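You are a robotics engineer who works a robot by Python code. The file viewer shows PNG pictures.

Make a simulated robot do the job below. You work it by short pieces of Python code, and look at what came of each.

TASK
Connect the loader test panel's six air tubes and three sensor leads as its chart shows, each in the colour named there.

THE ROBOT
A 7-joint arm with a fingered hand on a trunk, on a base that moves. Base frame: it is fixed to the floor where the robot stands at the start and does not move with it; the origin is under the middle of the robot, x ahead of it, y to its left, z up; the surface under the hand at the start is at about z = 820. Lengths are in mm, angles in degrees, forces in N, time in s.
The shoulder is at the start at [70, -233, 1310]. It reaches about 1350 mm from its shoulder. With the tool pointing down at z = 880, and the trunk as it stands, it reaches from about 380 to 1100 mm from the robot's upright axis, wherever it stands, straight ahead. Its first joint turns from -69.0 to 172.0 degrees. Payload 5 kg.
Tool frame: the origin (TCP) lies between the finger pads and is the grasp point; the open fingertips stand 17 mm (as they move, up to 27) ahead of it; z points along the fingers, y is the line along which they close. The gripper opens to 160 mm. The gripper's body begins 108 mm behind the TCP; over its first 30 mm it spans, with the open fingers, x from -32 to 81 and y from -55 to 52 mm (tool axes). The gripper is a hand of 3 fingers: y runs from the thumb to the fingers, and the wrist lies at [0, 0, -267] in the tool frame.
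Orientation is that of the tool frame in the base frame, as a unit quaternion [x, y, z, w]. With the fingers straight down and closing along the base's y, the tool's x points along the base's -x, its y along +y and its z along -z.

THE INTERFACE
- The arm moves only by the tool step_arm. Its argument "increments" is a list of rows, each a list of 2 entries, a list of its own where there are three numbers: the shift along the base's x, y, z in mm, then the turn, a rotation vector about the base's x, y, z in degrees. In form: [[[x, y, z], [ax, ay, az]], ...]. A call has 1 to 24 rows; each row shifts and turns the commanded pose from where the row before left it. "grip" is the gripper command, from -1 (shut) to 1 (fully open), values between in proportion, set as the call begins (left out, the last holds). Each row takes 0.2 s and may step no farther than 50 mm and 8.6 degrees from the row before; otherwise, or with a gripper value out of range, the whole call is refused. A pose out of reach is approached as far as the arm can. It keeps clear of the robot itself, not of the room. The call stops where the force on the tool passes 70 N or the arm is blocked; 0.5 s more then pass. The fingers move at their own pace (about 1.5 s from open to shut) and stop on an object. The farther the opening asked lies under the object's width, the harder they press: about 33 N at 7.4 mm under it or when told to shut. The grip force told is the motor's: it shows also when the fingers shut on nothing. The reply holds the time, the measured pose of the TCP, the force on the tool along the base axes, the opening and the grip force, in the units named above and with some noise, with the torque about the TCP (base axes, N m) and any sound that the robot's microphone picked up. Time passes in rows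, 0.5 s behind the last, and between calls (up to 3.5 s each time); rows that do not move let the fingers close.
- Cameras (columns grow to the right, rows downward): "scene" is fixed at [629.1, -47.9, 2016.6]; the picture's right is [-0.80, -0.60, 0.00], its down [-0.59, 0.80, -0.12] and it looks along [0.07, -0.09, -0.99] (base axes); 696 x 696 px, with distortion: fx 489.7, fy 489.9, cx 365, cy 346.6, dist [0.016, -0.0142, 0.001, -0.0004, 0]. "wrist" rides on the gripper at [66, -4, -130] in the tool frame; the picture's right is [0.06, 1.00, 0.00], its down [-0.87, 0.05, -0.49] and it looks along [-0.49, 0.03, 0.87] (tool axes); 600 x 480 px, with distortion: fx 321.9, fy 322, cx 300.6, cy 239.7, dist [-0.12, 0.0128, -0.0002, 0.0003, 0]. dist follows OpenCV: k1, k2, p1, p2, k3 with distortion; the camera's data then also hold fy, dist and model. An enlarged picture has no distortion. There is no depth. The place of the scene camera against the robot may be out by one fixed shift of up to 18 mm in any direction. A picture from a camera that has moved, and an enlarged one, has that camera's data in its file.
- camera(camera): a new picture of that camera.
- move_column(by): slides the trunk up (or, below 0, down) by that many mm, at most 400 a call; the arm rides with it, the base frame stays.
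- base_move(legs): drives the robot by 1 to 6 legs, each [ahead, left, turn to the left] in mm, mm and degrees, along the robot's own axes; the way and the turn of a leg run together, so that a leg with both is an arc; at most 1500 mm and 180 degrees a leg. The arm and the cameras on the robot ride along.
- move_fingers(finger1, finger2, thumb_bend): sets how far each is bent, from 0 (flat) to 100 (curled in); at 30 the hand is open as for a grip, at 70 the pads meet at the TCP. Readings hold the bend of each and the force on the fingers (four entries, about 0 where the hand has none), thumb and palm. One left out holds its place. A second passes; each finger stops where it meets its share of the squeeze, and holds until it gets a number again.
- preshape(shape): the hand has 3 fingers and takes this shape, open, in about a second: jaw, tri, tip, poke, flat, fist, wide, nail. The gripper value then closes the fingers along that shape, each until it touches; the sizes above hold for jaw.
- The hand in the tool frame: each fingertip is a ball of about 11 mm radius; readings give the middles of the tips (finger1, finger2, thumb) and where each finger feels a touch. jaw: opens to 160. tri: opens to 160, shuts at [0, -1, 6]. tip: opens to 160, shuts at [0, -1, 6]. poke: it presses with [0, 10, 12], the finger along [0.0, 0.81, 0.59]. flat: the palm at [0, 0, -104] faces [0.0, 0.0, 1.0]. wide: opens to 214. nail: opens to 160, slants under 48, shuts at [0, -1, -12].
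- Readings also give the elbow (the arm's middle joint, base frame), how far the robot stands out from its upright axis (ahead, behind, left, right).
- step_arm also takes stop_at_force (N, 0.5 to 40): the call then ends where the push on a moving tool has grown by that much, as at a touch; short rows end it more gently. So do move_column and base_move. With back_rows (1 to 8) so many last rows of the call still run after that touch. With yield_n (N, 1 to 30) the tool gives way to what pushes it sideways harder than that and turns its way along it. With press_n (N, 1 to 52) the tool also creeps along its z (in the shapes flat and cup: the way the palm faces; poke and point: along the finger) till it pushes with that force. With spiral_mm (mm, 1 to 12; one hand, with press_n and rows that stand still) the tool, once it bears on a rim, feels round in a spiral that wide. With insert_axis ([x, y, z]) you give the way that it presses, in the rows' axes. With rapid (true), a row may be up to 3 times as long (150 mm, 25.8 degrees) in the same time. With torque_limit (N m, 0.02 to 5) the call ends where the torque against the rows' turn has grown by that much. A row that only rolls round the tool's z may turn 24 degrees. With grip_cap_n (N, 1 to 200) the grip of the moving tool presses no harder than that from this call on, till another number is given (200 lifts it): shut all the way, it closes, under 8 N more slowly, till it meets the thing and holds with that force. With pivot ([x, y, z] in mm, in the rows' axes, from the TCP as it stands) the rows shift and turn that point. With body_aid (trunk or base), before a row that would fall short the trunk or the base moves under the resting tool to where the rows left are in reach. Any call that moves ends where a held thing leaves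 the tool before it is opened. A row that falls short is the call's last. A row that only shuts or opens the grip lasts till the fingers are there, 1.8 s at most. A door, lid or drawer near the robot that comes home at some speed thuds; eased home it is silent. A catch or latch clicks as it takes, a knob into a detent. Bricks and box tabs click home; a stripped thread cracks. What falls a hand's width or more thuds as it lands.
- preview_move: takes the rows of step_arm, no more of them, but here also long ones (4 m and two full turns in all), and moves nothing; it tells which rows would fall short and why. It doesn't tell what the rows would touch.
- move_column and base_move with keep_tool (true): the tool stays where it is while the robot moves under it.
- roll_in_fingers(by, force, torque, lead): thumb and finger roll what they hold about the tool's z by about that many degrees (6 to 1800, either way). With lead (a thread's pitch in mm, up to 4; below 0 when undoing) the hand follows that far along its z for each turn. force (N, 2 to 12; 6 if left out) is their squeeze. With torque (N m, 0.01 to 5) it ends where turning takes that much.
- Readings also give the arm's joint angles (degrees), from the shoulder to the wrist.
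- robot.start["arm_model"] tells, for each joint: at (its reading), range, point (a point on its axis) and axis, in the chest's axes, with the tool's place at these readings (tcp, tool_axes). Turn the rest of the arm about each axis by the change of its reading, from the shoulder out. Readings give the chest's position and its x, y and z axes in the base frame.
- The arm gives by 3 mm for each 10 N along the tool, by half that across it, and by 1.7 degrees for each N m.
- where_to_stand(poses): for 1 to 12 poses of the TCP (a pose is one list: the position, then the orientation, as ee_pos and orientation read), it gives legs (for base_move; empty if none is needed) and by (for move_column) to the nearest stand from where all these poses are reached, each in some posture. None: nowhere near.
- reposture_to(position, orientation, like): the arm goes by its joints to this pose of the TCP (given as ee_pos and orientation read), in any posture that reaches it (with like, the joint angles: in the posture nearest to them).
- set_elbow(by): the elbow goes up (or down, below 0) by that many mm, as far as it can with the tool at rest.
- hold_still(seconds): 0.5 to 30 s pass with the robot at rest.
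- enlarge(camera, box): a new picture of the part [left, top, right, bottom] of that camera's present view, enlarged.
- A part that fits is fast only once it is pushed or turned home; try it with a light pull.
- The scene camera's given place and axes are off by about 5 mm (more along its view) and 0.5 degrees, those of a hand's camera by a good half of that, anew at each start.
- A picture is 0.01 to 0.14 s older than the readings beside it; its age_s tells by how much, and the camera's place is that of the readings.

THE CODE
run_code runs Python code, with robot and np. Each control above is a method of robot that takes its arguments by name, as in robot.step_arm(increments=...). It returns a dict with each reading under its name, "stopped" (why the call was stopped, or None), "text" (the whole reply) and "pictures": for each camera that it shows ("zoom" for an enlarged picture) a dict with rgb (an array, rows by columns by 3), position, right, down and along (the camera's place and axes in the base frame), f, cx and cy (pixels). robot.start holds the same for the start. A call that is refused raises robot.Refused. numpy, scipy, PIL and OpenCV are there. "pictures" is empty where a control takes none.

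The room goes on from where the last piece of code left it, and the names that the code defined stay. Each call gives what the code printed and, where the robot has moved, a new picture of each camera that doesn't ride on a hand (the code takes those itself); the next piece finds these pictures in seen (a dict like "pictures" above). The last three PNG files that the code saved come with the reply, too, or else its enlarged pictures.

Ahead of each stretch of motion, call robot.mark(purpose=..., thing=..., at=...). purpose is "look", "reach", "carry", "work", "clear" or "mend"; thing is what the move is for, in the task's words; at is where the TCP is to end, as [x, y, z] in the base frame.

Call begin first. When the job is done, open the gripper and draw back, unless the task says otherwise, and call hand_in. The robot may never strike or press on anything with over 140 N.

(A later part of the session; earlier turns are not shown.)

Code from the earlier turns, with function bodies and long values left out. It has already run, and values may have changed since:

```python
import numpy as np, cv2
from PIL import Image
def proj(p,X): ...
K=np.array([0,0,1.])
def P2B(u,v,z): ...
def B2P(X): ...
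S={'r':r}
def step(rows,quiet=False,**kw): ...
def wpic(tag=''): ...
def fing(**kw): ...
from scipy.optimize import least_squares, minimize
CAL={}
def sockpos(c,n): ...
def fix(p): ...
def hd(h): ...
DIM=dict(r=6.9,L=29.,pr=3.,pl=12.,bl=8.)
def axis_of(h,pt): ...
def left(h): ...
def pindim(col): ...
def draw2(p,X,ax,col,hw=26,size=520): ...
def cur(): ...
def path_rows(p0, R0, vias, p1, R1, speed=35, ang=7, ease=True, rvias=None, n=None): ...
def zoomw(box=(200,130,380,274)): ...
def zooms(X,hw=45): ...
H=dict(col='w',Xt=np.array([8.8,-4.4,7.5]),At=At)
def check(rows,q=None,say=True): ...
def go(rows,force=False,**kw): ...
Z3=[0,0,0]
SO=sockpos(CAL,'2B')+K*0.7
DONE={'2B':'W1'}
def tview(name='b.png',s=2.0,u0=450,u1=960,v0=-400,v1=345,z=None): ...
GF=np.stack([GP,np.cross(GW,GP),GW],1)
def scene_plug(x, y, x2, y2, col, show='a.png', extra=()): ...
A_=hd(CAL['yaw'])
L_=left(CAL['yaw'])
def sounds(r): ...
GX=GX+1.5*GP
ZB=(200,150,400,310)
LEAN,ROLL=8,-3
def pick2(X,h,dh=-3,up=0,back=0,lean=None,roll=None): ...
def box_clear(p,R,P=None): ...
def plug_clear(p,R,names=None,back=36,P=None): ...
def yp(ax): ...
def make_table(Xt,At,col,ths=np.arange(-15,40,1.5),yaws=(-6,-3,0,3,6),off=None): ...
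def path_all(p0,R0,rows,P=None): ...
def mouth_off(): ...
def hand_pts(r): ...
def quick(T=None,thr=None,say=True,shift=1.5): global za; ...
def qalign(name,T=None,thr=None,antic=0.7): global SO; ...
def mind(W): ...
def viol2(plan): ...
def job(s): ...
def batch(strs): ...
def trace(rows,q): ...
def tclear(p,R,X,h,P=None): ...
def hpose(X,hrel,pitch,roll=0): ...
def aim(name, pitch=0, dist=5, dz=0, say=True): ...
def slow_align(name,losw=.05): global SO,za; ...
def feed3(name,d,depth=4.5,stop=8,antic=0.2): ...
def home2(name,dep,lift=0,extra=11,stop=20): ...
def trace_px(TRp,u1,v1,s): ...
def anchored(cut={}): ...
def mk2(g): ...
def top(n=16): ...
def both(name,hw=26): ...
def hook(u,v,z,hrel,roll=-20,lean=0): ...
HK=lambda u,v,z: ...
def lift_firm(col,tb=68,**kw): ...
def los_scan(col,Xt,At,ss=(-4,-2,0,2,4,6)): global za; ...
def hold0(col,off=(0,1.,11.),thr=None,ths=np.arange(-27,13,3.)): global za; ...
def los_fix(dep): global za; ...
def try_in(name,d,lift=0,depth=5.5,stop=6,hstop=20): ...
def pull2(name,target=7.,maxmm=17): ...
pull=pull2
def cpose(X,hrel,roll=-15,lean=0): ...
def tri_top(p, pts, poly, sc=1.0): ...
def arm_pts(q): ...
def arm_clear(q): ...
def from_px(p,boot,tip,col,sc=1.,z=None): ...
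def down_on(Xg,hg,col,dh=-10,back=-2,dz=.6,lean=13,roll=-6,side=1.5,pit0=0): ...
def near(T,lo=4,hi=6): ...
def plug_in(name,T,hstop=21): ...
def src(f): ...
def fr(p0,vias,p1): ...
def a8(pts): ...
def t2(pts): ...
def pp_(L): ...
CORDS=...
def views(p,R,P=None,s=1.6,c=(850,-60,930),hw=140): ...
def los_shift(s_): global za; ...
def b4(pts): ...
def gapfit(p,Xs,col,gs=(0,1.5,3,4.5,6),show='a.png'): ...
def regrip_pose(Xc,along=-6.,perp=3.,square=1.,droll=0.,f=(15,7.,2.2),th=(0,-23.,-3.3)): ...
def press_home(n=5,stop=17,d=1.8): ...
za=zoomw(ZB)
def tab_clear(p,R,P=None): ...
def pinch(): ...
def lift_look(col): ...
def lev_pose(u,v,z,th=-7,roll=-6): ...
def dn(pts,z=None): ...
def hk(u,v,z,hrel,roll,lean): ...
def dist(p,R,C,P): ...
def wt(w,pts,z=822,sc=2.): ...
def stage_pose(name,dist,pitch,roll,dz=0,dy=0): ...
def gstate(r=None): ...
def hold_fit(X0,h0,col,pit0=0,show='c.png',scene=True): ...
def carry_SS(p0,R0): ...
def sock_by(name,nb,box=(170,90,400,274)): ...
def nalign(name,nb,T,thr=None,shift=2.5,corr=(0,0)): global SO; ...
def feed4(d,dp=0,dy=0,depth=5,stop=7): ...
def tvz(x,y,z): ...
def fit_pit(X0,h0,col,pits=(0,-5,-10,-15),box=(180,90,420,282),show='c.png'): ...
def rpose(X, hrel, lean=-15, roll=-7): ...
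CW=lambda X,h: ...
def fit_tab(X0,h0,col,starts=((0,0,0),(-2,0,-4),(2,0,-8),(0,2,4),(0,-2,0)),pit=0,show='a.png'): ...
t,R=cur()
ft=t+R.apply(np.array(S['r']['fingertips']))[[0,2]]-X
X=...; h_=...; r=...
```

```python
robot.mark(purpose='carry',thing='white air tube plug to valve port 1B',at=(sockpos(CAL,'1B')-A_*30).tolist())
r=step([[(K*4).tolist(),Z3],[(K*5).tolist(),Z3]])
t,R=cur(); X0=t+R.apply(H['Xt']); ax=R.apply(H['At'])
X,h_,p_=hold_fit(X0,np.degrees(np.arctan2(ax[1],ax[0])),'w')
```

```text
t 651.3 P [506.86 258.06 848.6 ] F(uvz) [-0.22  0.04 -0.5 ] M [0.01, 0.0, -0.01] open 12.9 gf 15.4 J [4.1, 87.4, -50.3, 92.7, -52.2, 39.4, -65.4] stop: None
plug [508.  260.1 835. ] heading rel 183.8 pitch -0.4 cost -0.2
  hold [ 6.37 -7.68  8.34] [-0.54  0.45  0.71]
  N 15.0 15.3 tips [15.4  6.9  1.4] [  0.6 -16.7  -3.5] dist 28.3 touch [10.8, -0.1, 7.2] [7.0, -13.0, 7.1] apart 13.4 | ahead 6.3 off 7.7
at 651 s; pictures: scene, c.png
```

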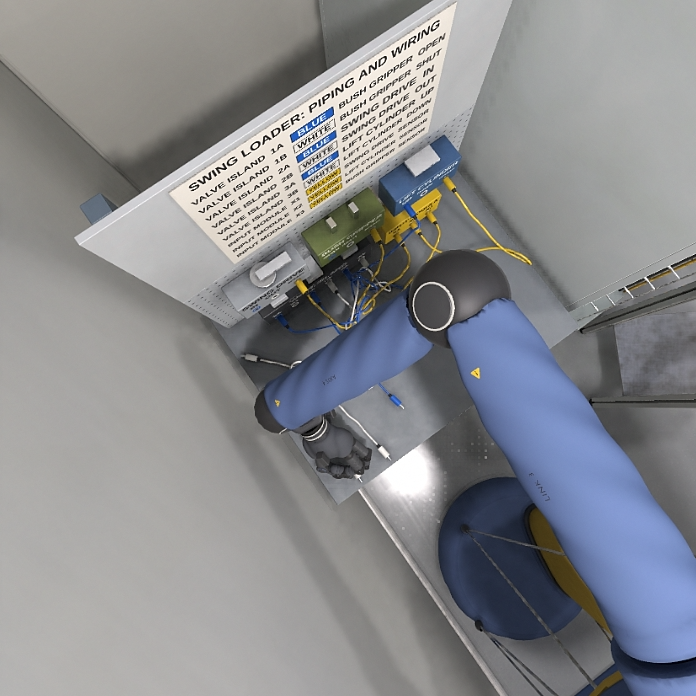

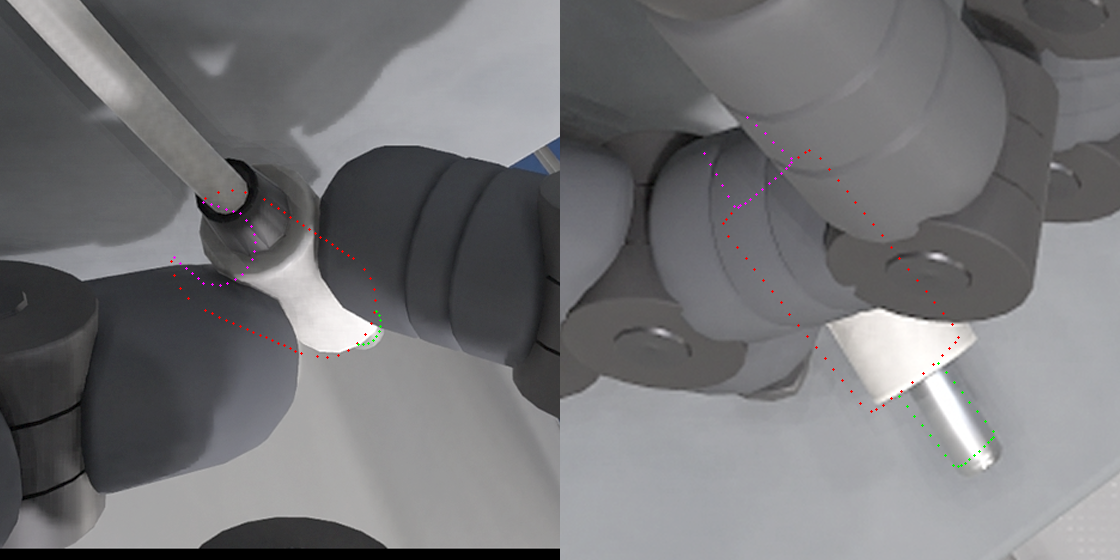

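```python
H.update(Xt=np.array([7.61,-11.22,7.66]),At=np.array([-0.62,0.36,0.70])/np.linalg.norm([-0.62,0.36,0.70]))
TB=make_table(H['Xt'],H['At'],'w',ths=np.arange(-15,40,1.5),off=4)
t,R,X,ax=quick(TB,(-12,25),shift=2.5); gstate()
zs=fix(zooms(X,14)); 
Image.fromarray(np.hstack([draw2(fix(za),X,ax,'w',hw=34,size=600),draw2(zs,X,ax,'w',hw=34,size=600)])).save('a.png')
print(B2P(X),yp(ax))
```

```text
quick: Xt [ 9.53 -8.59  8.51] th [ 6.41 -2.76] cost -0.11 yaw,pitch [7.  6.4]
  N 15.0 15.3 tips [15.4  6.9  1.4] [  0.6 -16.7  -3.5] dist 28.3 touch [10.8, -0.1, 7.2] [7.0, -13.0, 7.1] apart 13.4 | ahead 3.5 off 9.7
[510.12 258.99 832.75] [6.99 6.37]
at 651 s; pictures: a.png
```

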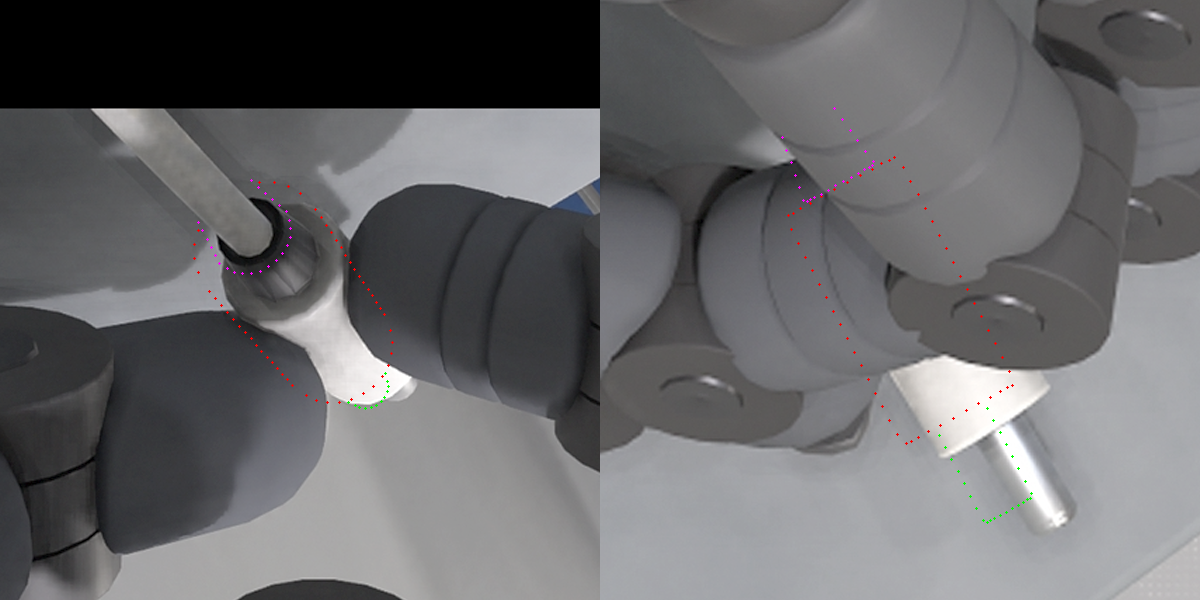

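```python
zw=zoomw((250,150,350,250)); fw=fix(zw); zs=fix(zooms(X,14))
print(np.array(zw['rgb']).shape,np.array(zs['rgb']).shape,DIM,pindim('w'),ZB)
def g_(p,g=.8): return (255*(np.asarray(p['rgb'])/255.)**g).astype(np.uint8)
Image.fromarray(g_(zw)).save('a.png'); Image.fromarray(g_(zs,1)).save('b.png')
```

```text
(479, 600, 3) (696, 696, 3) {'r': 7.0, 'L': 28.0, 'pr': 3.0, 'pl': 12.0, 'bl': 8.0, 'br0': 4.4, 'br1': 3.2, 'ypr': 4.5, 'ypl': 10.0} (3.0, 12.0) (200, 150, 400, 310)
at 651 s; pictures: a.png, b.png
```

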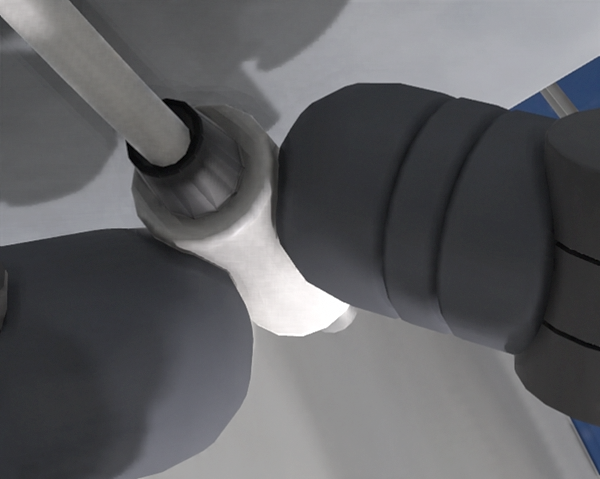

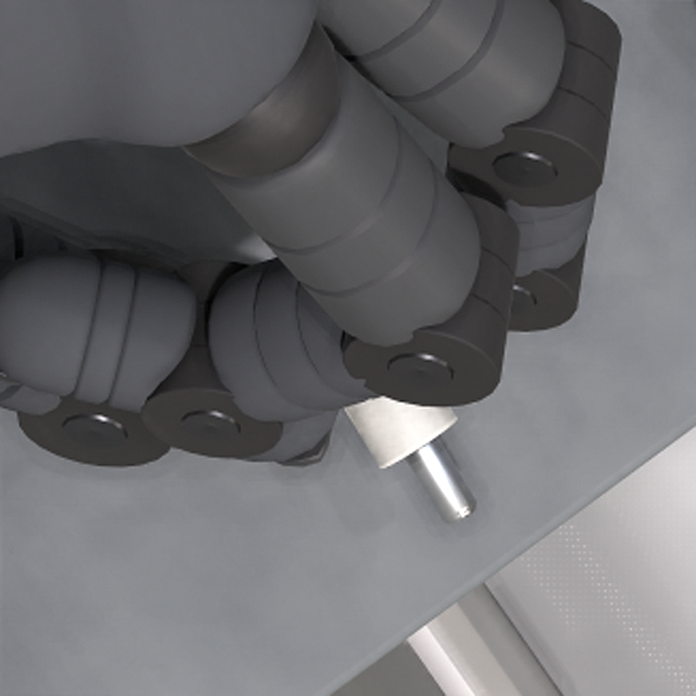

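```python
from scipy.spatial import cKDTree
def ring3(X,ax,s,r,n=180):
    e=np.cross(ax,K); e/=np.linalg.norm(e); f=np.cross(ax,e); th=np.linspace(0,2*np.pi,n)[:,None]; return X+ax*s+r*(np.cos(th)*e+np.sin(th)*f)
def pdist(Q,pts):
    a=Q[:-1]; d=Q[1:]-a; o=[]
    for p in np.array(pts,float):
        t=np.clip(((p-a)*d).sum(1)/((d*d).sum(1)+1e-9),0,1); o.append(np.linalg.norm(a+t[:,None]*d-p,axis=1).min())
    return np.array(o)
def manfit(obs,X0,h0,p0=0):
    # obs: (picture, kind, s, r, points, weight); kind 'ring' or 'pt'
    def res(x):
        X=x[:3]; ax=axis_of(x[3],x[4]); o=[]
        for p,kind,s,r,pts,w in obs:
            mm=np.linalg.norm(X-p['position'])/p['f']
            o.append(w*mm*(pdist(proj(p,ring3(X,ax,s,r)),pts) if kind=='ring' else (proj(p,X+ax*s)[0]-np.array(pts[0],float))))
        return np.concatenate(o)
    s=least_squares(res,[*X0,h0,p0],x_scale=[1,1,1,3,3],diff_step=None); x=s.x
    print('plug',B2P(x[:3]).round(1),'heading rel',round(x[3]+17.5,1),'pitch',round(x[4],1),'rms',round(np.sqrt(np.mean(s.fun**2)),2)); return x[:3],x[3],x[4]
ow=[(fw,'ring',-14,7,[(133,187),(135,205),(145,225),(200,105),(225,105),(247,117),(175,240),(205,238),(235,226),(258,203),(272,180)],1),
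    (fw,'pt',-22,0,[(165,137)],2),(fw,'ring',14,7,[(255,325),(275,335),(305,336),(327,328),(345,312)],1),(fw,'ring',25.5,3,[(335,332),(352,322),(356,312)],1)]
os_=[(zs,'pt',14,0,[(419.5,443)],1),(zs,'pt',26.3,0,[(462,512)],1)]
X,h_,p_=manfit(ow,X,160); print(R.inv().apply(X-t),R.inv().apply(axis_of(h_,p_)))
X,h_,p_=manfit(ow+os_,X,160); ax=axis_of(h_,p_); t,R=cur(); H.update(Xt=R.inv().apply(X-t),At=R.inv().apply(ax),X=X,ax=ax); print(H['Xt'],H['At']); gstate()
Image.fromarray(np.hstack([draw2(fw,X,ax,'w',hw=26,size=600),draw2(zs,X,ax,'w',hw=34,size=600)])).save('a.png')
```

```text
plug [502.8 258.3 832. ] heading rel 176.6 pitch 3.3 rms 0.16
[ 6.02 -5.45 14.22] [-0.65  0.37  0.66]
plug [507.5 257.1 834.3] heading rel 176.8 pitch 2.0 rms 0.28
[ 8.22 -5.33  9.3 ] [-0.64  0.37  0.68]
  N 15.0 15.3 tips [15.4  6.9  1.4] [  0.6 -16.7  -3.5] dist 28.3 touch [10.8, -0.1, 7.2] [7.0, -13.0, 7.1] apart 13.4 | ahead 6.7 off 7.9
at 651 s; pictures: a.png
```

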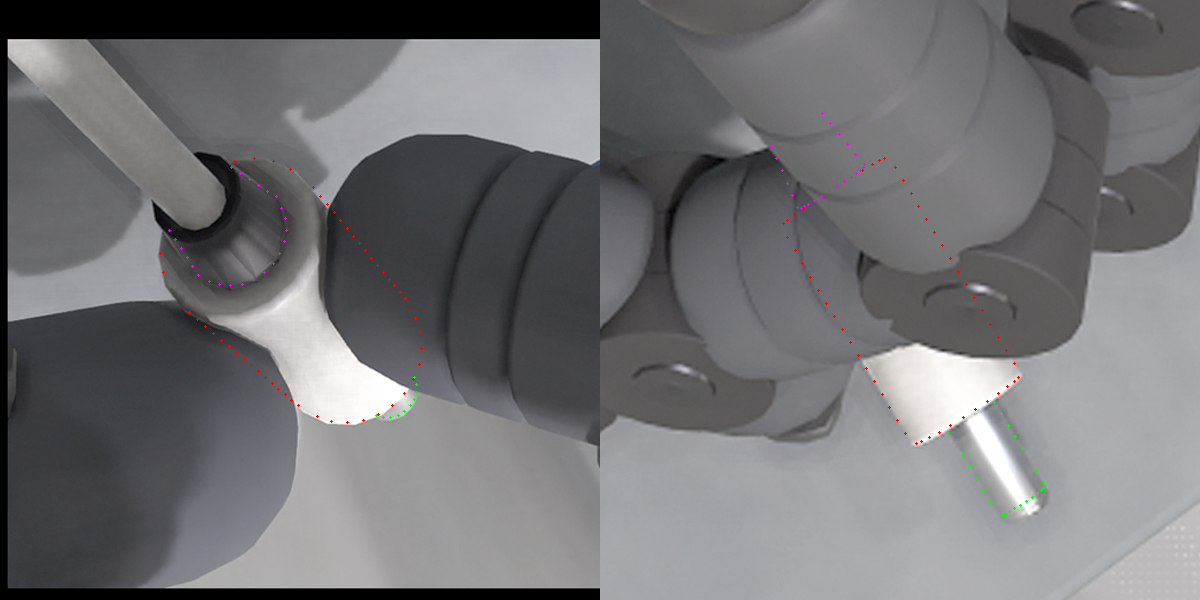

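```python
TB=make_table(H['Xt'],H['At'],'w',ths=np.arange(-15,40,1.5),off=4); Pc=hand_pts(S['r'])
CORDS['SS']=dn([(872,114,1024),tvz(478,140,1018),tvz(495,220,995),tvz(510,280,950),tvz(535,318,895),(795,60,885)] if 0 else [(872,114,1024),tuple(tvz(478,140,1018)),tuple(tvz(495,220,995)),tuple(tvz(510,280,950)),tuple(tvz(535,318,895))])
CORDS['B2']=dn([(876,195,873),tuple(tvz(330,205,872)),tuple(tvz(420,243,875)),tuple(tvz(500,278,882)),tuple(tvz(580,305,890))])
print(B2P(CORDS['SS'][::8]).round()); print(B2P(CORDS['B2'][::8]).round())
for roll in (-25,-18,-11,-4,4):
  for d in (7,-12):
    p1,R1=stage_pose('1B',d,0,roll,dy=2)
    print(roll,d,'box',box_clear(p1,R1,Pc),plug_clear(p1,R1,P=Pc),{k:dist(p1,R1,CORDS[k],Pc) for k in ('SS','B2','B1')})
p1,R1=stage_pose('1B',7,0,-14,dy=2)
Image.fromarray(views(p1,R1,Pc,c=(830,140,930))).save('a.png')
```

```text
[[ 872.  114. 1024.]
 [ 845.  112. 1018.]
 [ 826.  107. 1003.]
 [ 812.  102.  986.]
 [ 803.   98.  962.]
 [ 797.   93.  941.]
 [ 793.   87.  916.]]
[[876. 195. 873.]
 [853. 182. 872.]
 [841. 163. 873.]
 [830. 138. 875.]
 [820. 118. 878.]
 [811.  97. 882.]
 [801.  73. 887.]]
-25 7 box (29.3, 'thtip') {'2A': (20.4, 'thtip'), '1A': (3.6, 'f1d')} {'SS': (5.7, 'palm'), 'B2': (0.8, 'f1d'), 'B1': (19.5, 'thd')}
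-25 -12 box (10.3, 'thtip') {'2A': (13.6, 'thd'), '1A': (-5.0, 'f1d')} {'SS': (6.2, 'palm'), 'B2': (9.4, 'f1d'), 'B1': (16.3, 'thd')}
-18 7 box (29.3, 'thtip') {'2A': (16.4, 'thd'), '1A': (6.2, 'f1d')} {'SS': (3.8, 'thp'), 'B2': (5.2, 'f1d'), 'B1': (16.0, 'thd')}
-18 -12 box (10.3, 'thtip') {'2A': (9.0, 'thd'), '1A': (0.1, 'f1d')} {'SS': (6.7, 'palm'), 'B2': (12.3, 'f1d'), 'B1': (13.4, 'thmid')}
-11 7 box (29.2, 'thtip') {'2A': (11.6, 'thd'), '1A': (10.0, 'f1d')} {'SS': (2.3, 'thp'), 'B2': (5.9, 'thm'), 'B1': (12.4, 'thmid')}
-11 -12 box (10.2, 'thtip') {'2A': (4.4, 'thmid'), '1A': (4.9, 'f1d')} {'SS': (1.3, 'thp'), 'B2': (15.8, 'f1d'), 'B1': (8.4, 'thmid')}
-4 7 box (29.2, 'thtip') {'2A': (7.6, 'thd'), '1A': (14.5, 'f1d')} {'SS': (2.2, 'thp'), 'B2': (1.2, 'thm'), 'B1': (7.4, 'thmid')}
-4 -12 box (10.2, 'thtip') {'2A': (0.5, 'thd'), '1A': (10.1, 'f1d')} {'SS': (1.2, 'lug'), 'B2': (13.5, 'thm'), 'B1': (3.9, 'thmid')}
4 7 box (29.1, 'f1d') {'2A': (5.4, 'thd'), '1A': (19.9, 'f1d')} {'SS': (2.0, 'thp'), 'B2': (3.1, 'thp'), 'B1': (3.1, 'thd')}
4 -12 box (10.1, 'f1d') {'2A': (-3.7, 'thd'), '1A': (15.6, 'f1d')} {'SS': (1.0, 'thp'), 'B2': (10.1, 'thm'), 'B1': (1.9, 'thmid')}
at 651 s; pictures: a.png
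```

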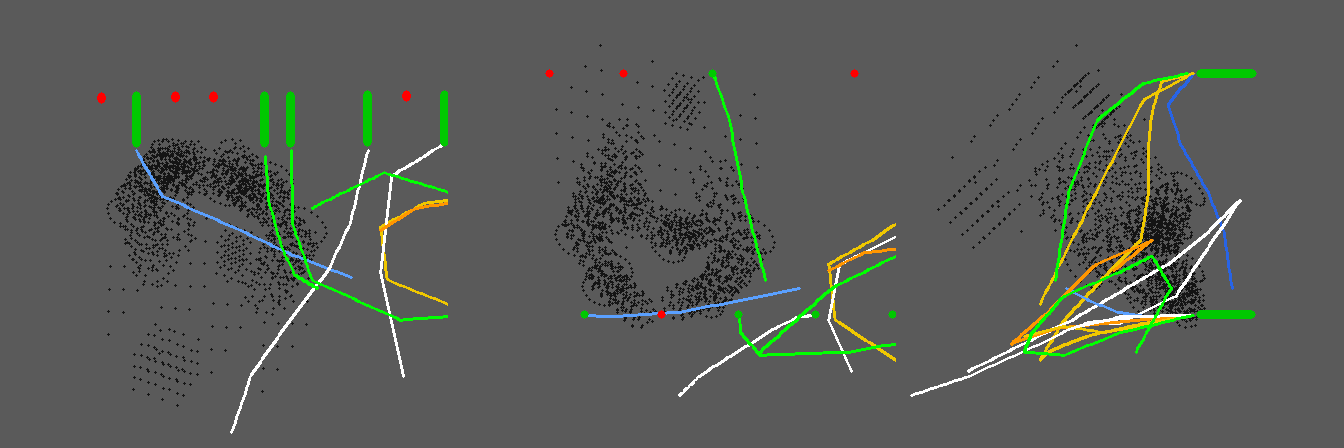

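```python
p0,R0=cur(); p1,R1=stage_pose('1B',7,0,-13,dy=2)
vs=[hpose(P2B(545,268,872),142,0,0),hpose(P2B(625,278,897),95,0,0),hpose(P2B(725,262,905),47,0,0),hpose(P2B(812,218,905),12,0,-6),hpose(P2B(866,162,893),2,0,-13)]
f=fr(p0,[v[0] for v in vs],p1); rows=path_rows(p0,R0,[v[0] for v in vs],p1,R1,speed=34,ang=8.3,rvias=[(a,v[1]) for a,v in zip(f,vs)])
print(len(rows)); ok,q=check(rows); trace(rows,None); path_all(p0,R0,rows,Pc)
```

```text
25
sim: rows 25 margin 31 clear 48 ok True end [ 20. 100. -81. 102. -23. -44. 107.] elbow [ 645.  -63. 1552.]
     [  2.  90. -51.  94. -46.  41. -59.] 38 57 [ 653.  -24. 1462.]
     [  1.  98. -62.  99. -13.  41. -24.] 45 113 [ 651.  -32. 1540.]
     [  5. 102. -75. 103.  11.  32.   2.] 41 153 [ 645.  -45. 1576.]
     [  8. 104. -84. 106.  25.  18.  21.] 38 178 [ 640.  -57. 1592.]
     [ 10. 105. -88. 110.  31.   0.  37.] 34 196 [ 638.  -65. 1598.]
     [ 12. 105. -89. 112.  30. -19.  53.] 32 192 [ 637.  -70. 1598.]
     [ 16. 105. -85. 113.  14. -37.  74.] 31 169 [ 637.  -73. 1596.]
     [ 20. 103. -80. 109. -16. -46. 101.] 35 149 [ 640.  -72. 1579.]
     [ 20. 100. -81. 102. -23. -44. 107.] 42 137 [ 645.  -63. 1552.]
     [ 20. 100. -81. 102. -23. -44. 107.] 42 137 [ 645.  -63. 1552.]
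0 [512. 259. 854.] box (99, None) wall 36 tab 14 {} {}
1 [520. 262. 864.] box (99, None) wall 43 tab 23 {} {}
2 [529. 265. 873.] box (99, None) wall 50 tab 32 {} {}
3 [538. 268. 880.] box (99, None) wall 59 tab 39 {} {}
4 [548. 271. 887.] box (99, None) wall 66 tab 45 {} {}
5 [560. 274. 892.] box (99, None) wall 69 tab 50 {} {}
6 [574. 276. 898.] box (99, None) wall 73 tab 56 {} {}
7 [588. 277. 902.] box (99, None) wall 74 tab 60 {} {}
8 [603. 278. 906.] box (99, None) wall 75 tab 64 {} {}
9 [617. 279. 909.] box (99, None) wall 77 tab 67 {} {}
10 [632. 279. 911.] box (99, None) wall 78 tab 69 {} {}
11 [649. 278. 913.] box (99, None) wall 76 tab 71 {} {}
12 [666. 276. 915.] box (99, None) wall 74 tab 73 {} {}
13 [683. 273. 916.] box (99, None) wall 74 tab 74 {} {}
14 [700. 269. 917.] box (99, None) wall 75 tab 76 {} {}
15 [716. 265. 918.] box (99, None) wall 76 tab 76 {} {}
16 [733. 259. 918.] box (99, None) wall 79 tab 77 {} {}
17 [754. 251. 918.] box (99, None) wall 82 tab 78 {} {}
18 [774. 242. 918.] box (99, None) wall 86 tab 79 {} {}
19 [793. 231. 918.] box (99, None) wall 88 tab 79 {} {}
20 [811. 219. 918.] box (93.9, 'thtip') wall 92 tab 80 {} {}
21 [834. 199. 917.] box (71.5, 'thtip') wall 107 tab 78 {} {}
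22 [857. 175. 911.] box (50.4, 'thtip') wall 126 tab 72 {'1A': (24.8, 'f1tip')} {'B2': (21, 'f1tip'), 'SS': (7, 'thm')}
23 [874. 154. 896.] box (33.4, 'thtip') wall 144 tab 56 {'1A': (16.3, 'f1tip')} {'B2': (15, 'f1tip'), 'SS': (1, 'thp')}
24 [878. 148. 885.] box (29.2, 'thtip') wall 150 tab 45 {'2A': (12.9, 'thd'), '1A': (8.8, 'f1d')} {'B2': (8, 'thm'), 'B1': (14, 'thmid'), 'SS': (1, 'thp')}
at 651 s; pictures: none, as the robot has not moved
```

```python
rows=path_rows(p0,R0,[v[0] for v in vs],p1,R1,speed=34,ang=8.3,rvias=[(a,v[1]) for a,v in zip(f,vs)],n=24)
print(max(np.linalg.norm(x[1]) for x in rows),max(np.linalg.norm(x[0]) for x in rows))
assert max(np.linalg.norm(x[1]) for x in rows)<8.55
r=go(rows); print(r['finger forces'],sounds(r))
TB.pop('last',None); TB.pop('s0',None)
d=qalign('1B',TB); gstate(); zs=both('1B')
w=wpic(); Image.fromarray(g_(w)).resize((1200,960)).save('b.png')
```

```text
8.354087379544076 34.14358767074263
sim: rows 24 margin 31 clear 48 ok True end [ 20. 100. -81. 102. -23. -44. 107.] elbow [ 645.  -63. 1552.]
t 656.5 P [879.15 146.44 886.1 ] F(uvz) [-0.16  1.52  1.7 ] M [-0.02, 0.09, 0.0] open 12.6 gf 16.1 J [17.8, 100.1, -79.6, 102.4, -22.3, -43.9, 107.5] stop: None
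[16.3, 0.0, 0.0, 0.1, 15.3, 0.0] []
quick: Xt [ 7.96 -5.42  8.99] th [6. 0.] cost -0.39 yaw,pitch [1.7 5.5]
socket by text 0.88 off [ 0.   -0.14 -1.59] socket-tip [ 5.34  0.2  -1.71]
  N 16.3 15.3 tips [15.2  4.7  0.6] [  0.6 -16.7  -3.5] dist 26.2 touch [11.6, -1.9, 6.4] [6.3, -12.6, 7.0] apart 12.0 | ahead 6.4 off 8.2
at 657 s; pictures: scene, a.png, b.png
```

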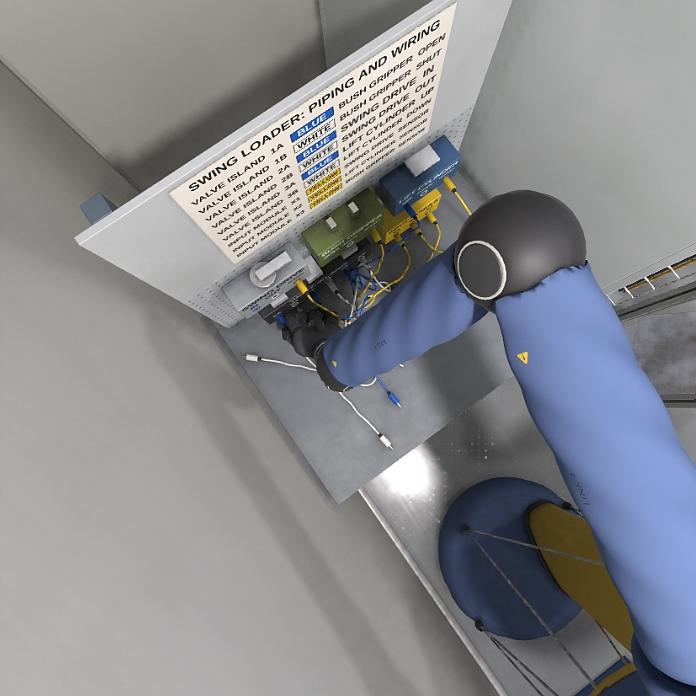

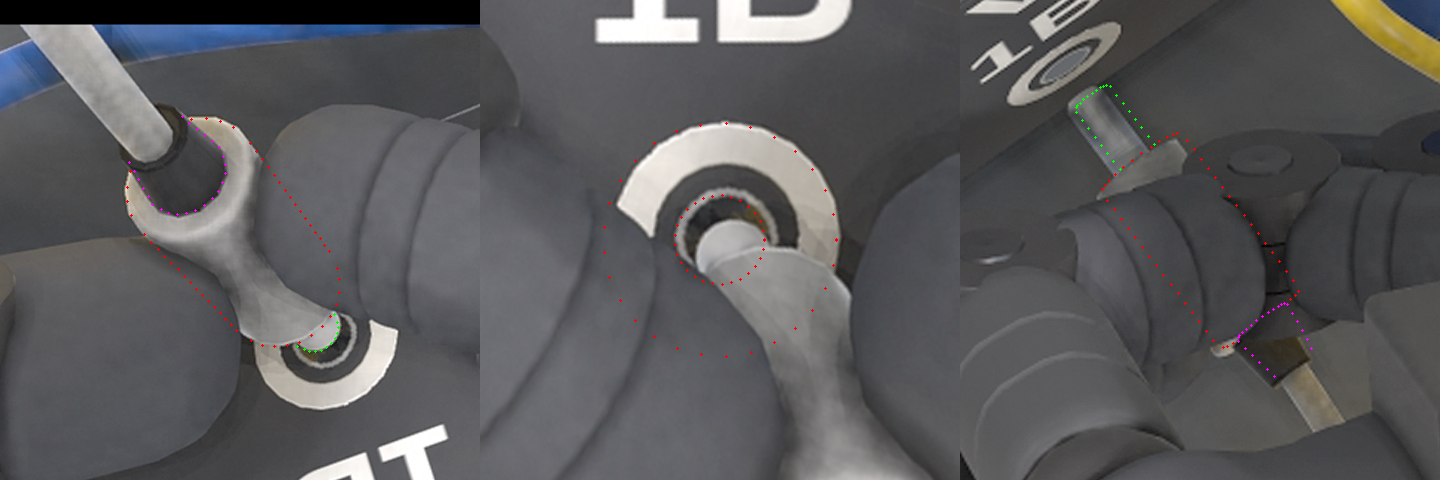

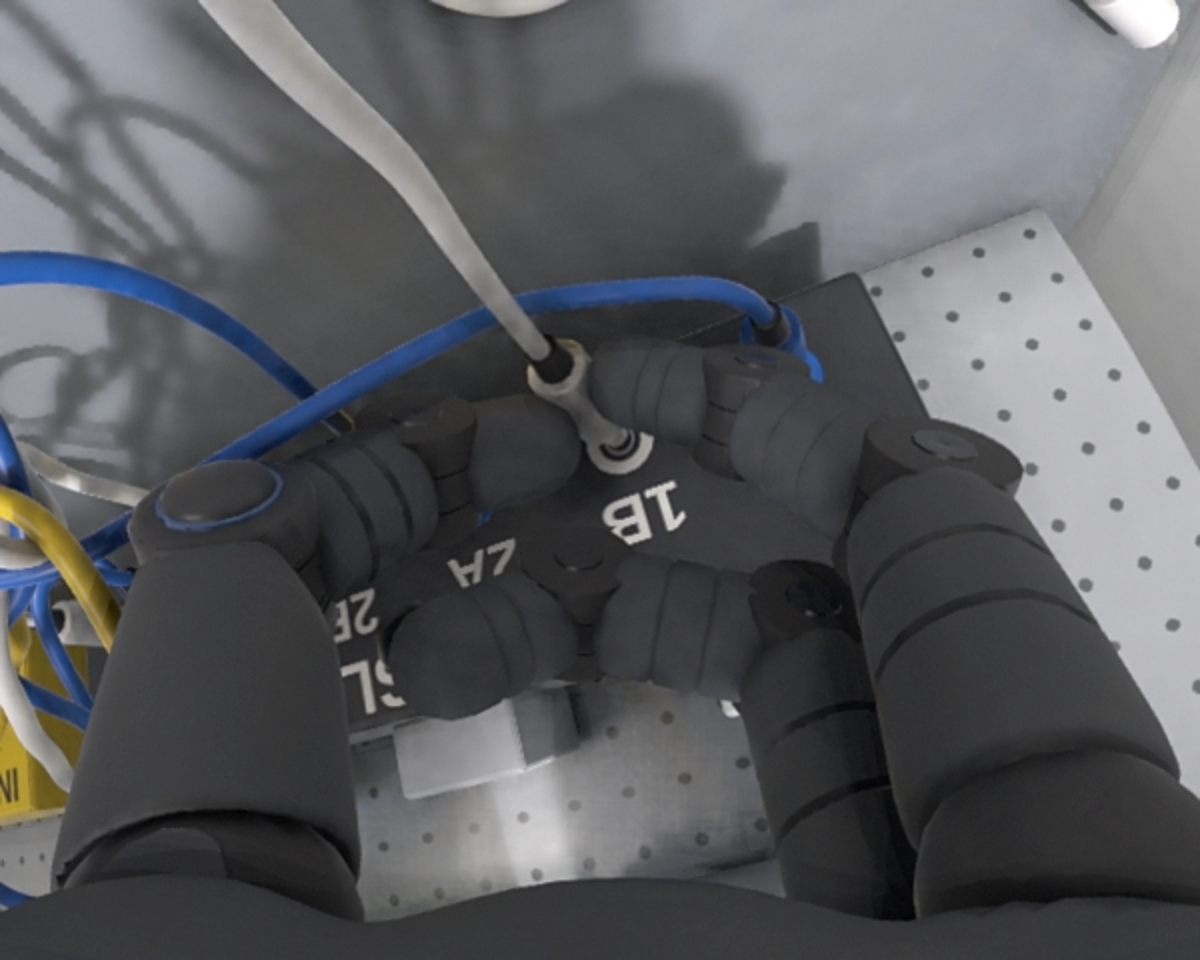

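```python
robot.mark(purpose='work',thing='push white air tube into valve port 1B',at=(cur()[0]+A_*19).tolist())
d=d+K*0.5
dep,F,r=feed4(d,dp=-4,dy=-1,depth=5,stop=7)
t,R,X,ax=quick(TB,near(TB,6,6)); gstate(); mouth_off(); S['al']=(za,X,ax,SO,'1B'); zs=both('1B')
```

```text
t 658.2 P [888.7  148.41 886.4 ] F(uvz) [-1.96 -1.77  1.4 ] M [-0.02, 0.05, -0.04] open 12.6 gf 15.4 J [18.8, 100.3, -78.3, 99.9, -26.1, -37.3, 108.4] stop: None
   fed [ 9.2  1.1 -1. ] pin depth by hand 3.8 F 2.0 []
quick: Xt [ 7.89 -5.59  8.9 ] th [ 7.5 -0. ] cost -0.43 yaw,pitch [0.5 2.8]
  N 14.1 16.4 tips [15.2  4.7  0.6] [  0.6 -16.7  -3.5] dist 26.2 touch [11.3, -0.9, 4.9] [6.8, -12.9, 8.3] apart 13.3 | ahead 6.2 off 8.3
   axis at face (left,up) [0.67 1.16] depth 3.8
at 658 s; pictures: scene, a.png
```

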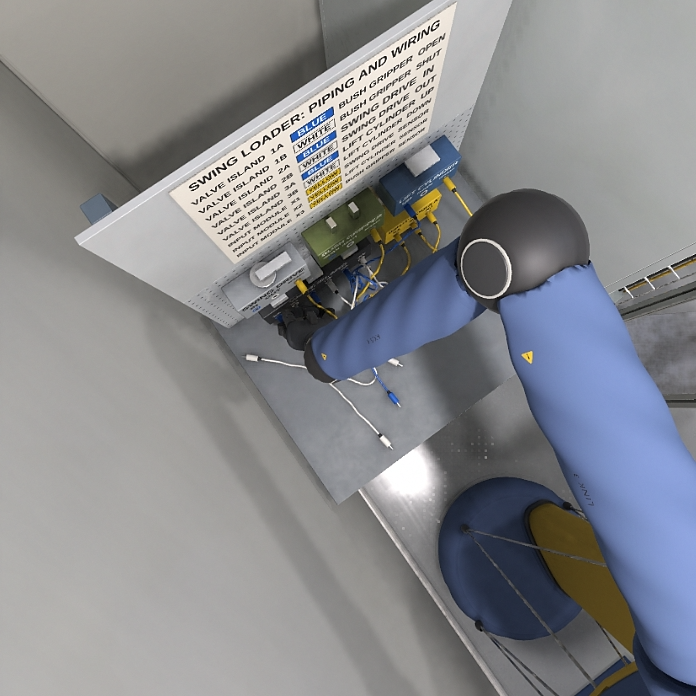

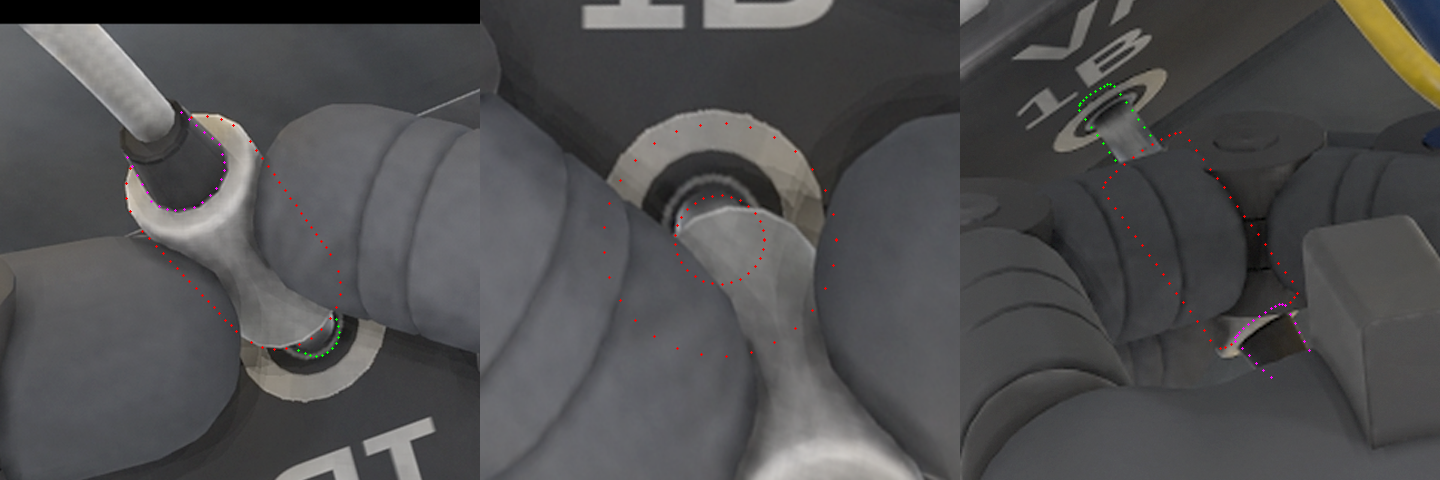

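```python
t0=cur()[0]
rows=[[(A_*1.5-L_*0.6).tolist(),Z3],[(A_*2-L_*0.4).tolist(),Z3]]+[[(A_*2).tolist(),Z3]]*6
r=step(rows,stop_at_force=16); print(B2P(cur()[0]-t0).round(1),sounds(r),r['finger forces'])
t,R,X,ax=quick(TB,near(TB,8,8),shift=2.5); gstate(); mouth_off(); S['al']=(za,X,ax,SO,'1B'); zs=both('1B')
```

```text
t 660.3 P [901.06 147.79 886.3 ] F(uvz) [-11.5    2.88   1.4 ] M [0.1, 0.12, 0.0] open 12.4 gf 19.8 J [18.7, 100.3, -78.3, 98.4, -25.2, -35.7, 107.3] stop: None
[ 9.7 -0.3 -0.7] ['heard: snap'] [20.7, 0.0, 0.0, 0.0, 19.3, 0.0]
quick: Xt [ 7.97 -6.38  8.93] th [8.99 0.  ] cost -0.32 yaw,pitch [0.8 4.1]
  N 20.7 19.3 tips [15.2  5.4 -0.5] [  0.6 -16.7  -3.5] dist 26.7 touch [10.8, -0.9, 6.8] [7.1, -12.7, 6.4] apart 12.4 | ahead 5.7 off 9.3
   axis at face (left,up) [-0.38  0.12] depth 13.1
at 660 s; pictures: scene, a.png
```

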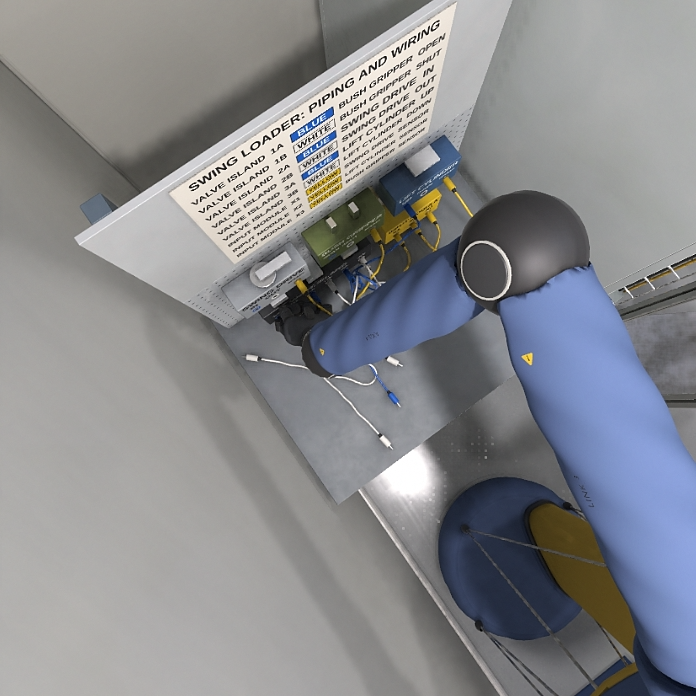

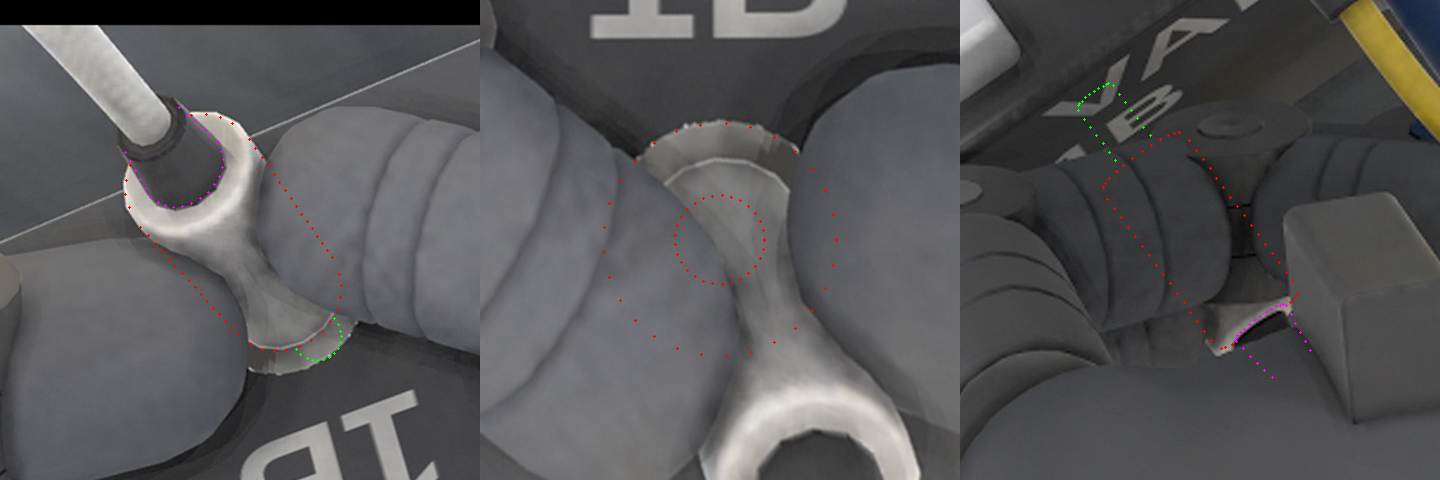

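```python
F=pull('1B',target=7.5)
t,R,X,ax=quick(TB,near(TB,8,8),shift=2.5); gstate(); mouth_off()
```

```text
pull 9.9 mm -> 6.0 N [] ff [19.4, 0.0, 0.0, 0.0, 16.6, 0.0] None
quick: Xt [ 8.08 -5.51  9.01] th [ 7.5 -0. ] cost -0.35 yaw,pitch [0.7 3.3]
  N 19.4 16.6 tips [15.   6.5  0.5] [  0.6 -16.7  -3.5] dist 27.6 touch [11.0, -0.1, 7.2] [6.9, -11.7, 7.2] apart 12.3 | ahead 5.7 off 8.8
   axis at face (left,up) [-0.7   0.96] depth 13.9
at 662 s; pictures: scene, c.png
```

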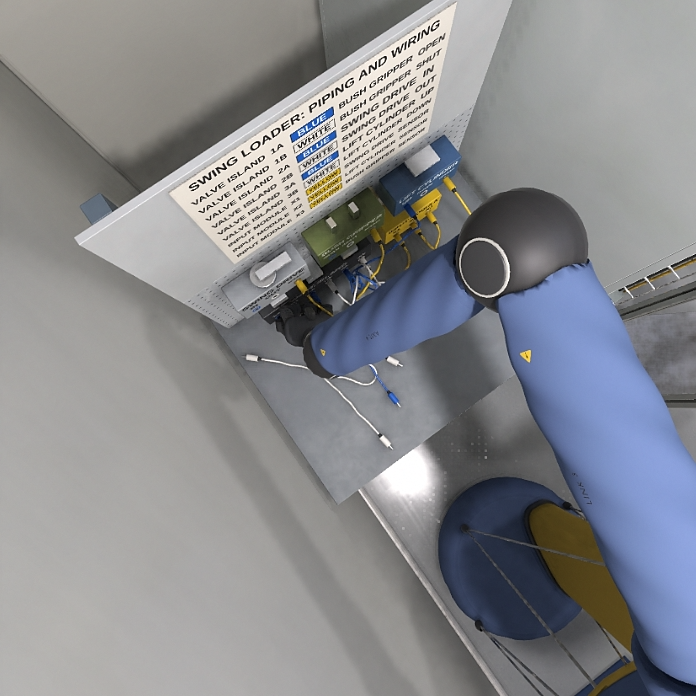

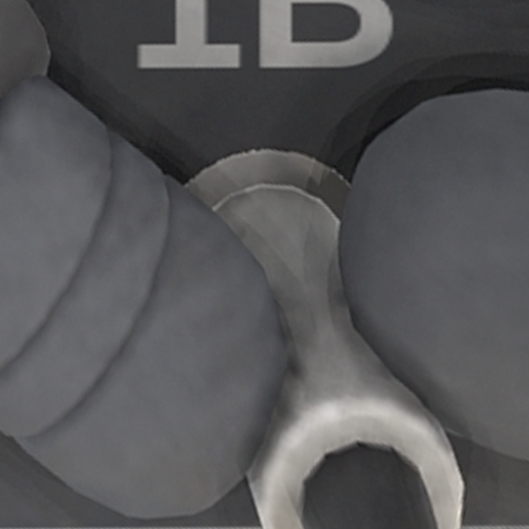

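```python
DONE['1B']='W2'
tview('b.png')
```

```text
at 662 s; pictures: b.png
```

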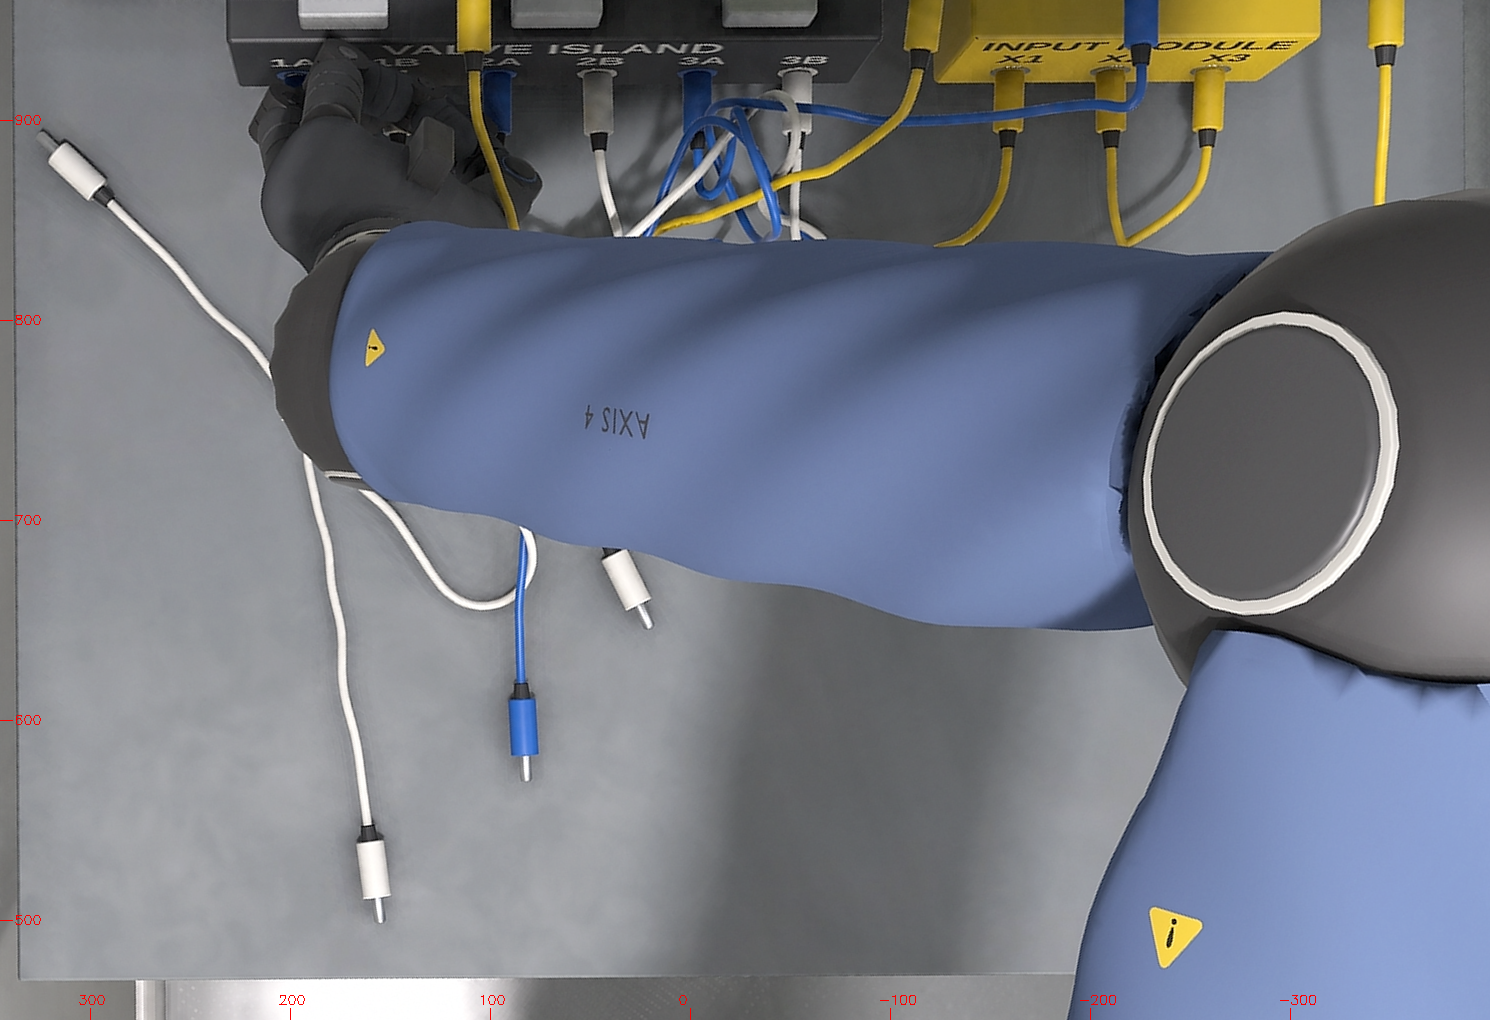

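```python
X3,h3=scene_plug(610,545,648,627,'w')[:2]
print(B2P(X3),h3+17.5); print(GX,GF,ROLL,LEAN)
```

```text
plug [669.93  32.01 826.63] heading rel -153.7
[669.93  32.01 826.63] -153.70872692678722
[7.7  0.14 9.79] [[-0.8   0.45 -0.4 ]
 [ 0.24  0.85  0.47]
 [ 0.56  0.28 -0.78]] -3 8
at 662 s; pictures: a.png
```

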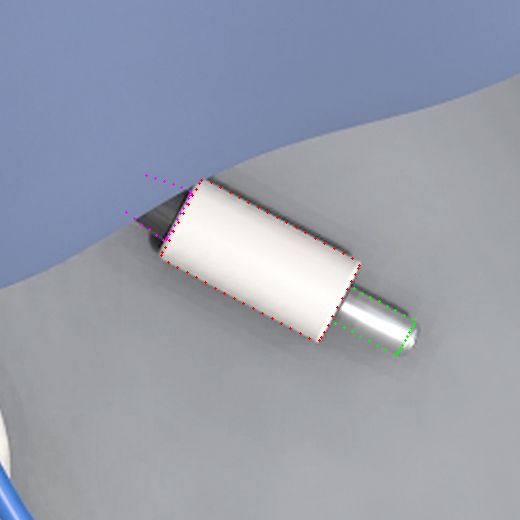

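```python
robot.mark(purpose='clear',thing='white air tube in valve port 1B',at=P2B(790,160,950).tolist())
r=fing(finger1=67,thumb_bend=59); Po=hand_pts(r)
p0,R0=cur(); ph,Rh=pick2(X3,h3-180,-8,28,-6,-15,-7)
vias=[p0-A_*22+K*16+L_*1,p0-A_*75+K*52+L_*12,P2B(735,140,960),P2B(690,70,915)]
f=fr(p0,vias,ph); rows=path_rows(p0,R0,vias,ph,Rh,speed=40,ang=7,rvias=[(f[1],R0)])
check(rows); path_all(p0,R0,rows,Po)
```

```text
t 662.9 bend [68.0, 100.0, 62.0] tips [[15.9, 15.1, 6.0], [-15.9, -25.9, -52.9], [-0.1, -19.5, -2.5]] ff [0.0, 0.0, 0.1, 0.0, 0.2, 0.0] gf 0.3 F(uvz) [ 0.12 -0.7   0.6 ] stop None
sim: rows 10 margin 21 clear 118 ok True end [  14.  109. -104.  115.   20.  -17.   76.] elbow [ 625.  -92. 1631.]
0 [878. 145. 898.] box (23.6, 'f1d') wall 151 tab 59 {'2A': (21.1, 'thtip'), '1A': (17.9, 'f1d'), '1B': (10.7, 'f1tip')} {'B2': (21, 'f1tip'), 'B1': (23, 'thd'), 'SS': (2, 'thp')}
1 [848. 152. 921.] box (54.0, 'f1d') wall 144 tab 82 {} {'SS': (1, 'thmid')}
2 [815. 156. 939.] box (87.3, 'f2m') wall 142 tab 101 {} {'SS': (9, 'thd')}
3 [779. 150. 952.] box (99, None) wall 151 tab 114 {} {}
4 [742. 142. 960.] box (99, None) wall 162 tab 123 {} {}
5 [713. 121. 951.] box (99, None) wall 188 tab 115 {} {}
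6 [698.  91. 932.] box (99, None) wall 220 tab 96 {} {}
7 [687.  63. 908.] box (99, None) wall 252 tab 73 {} {}
8 [681.  39. 878.] box (99, None) wall 280 tab 43 {} {}
9 [680.  31. 865.] box (99, None) wall 289 tab 30 {} {}
at 663 s; pictures: scene
```

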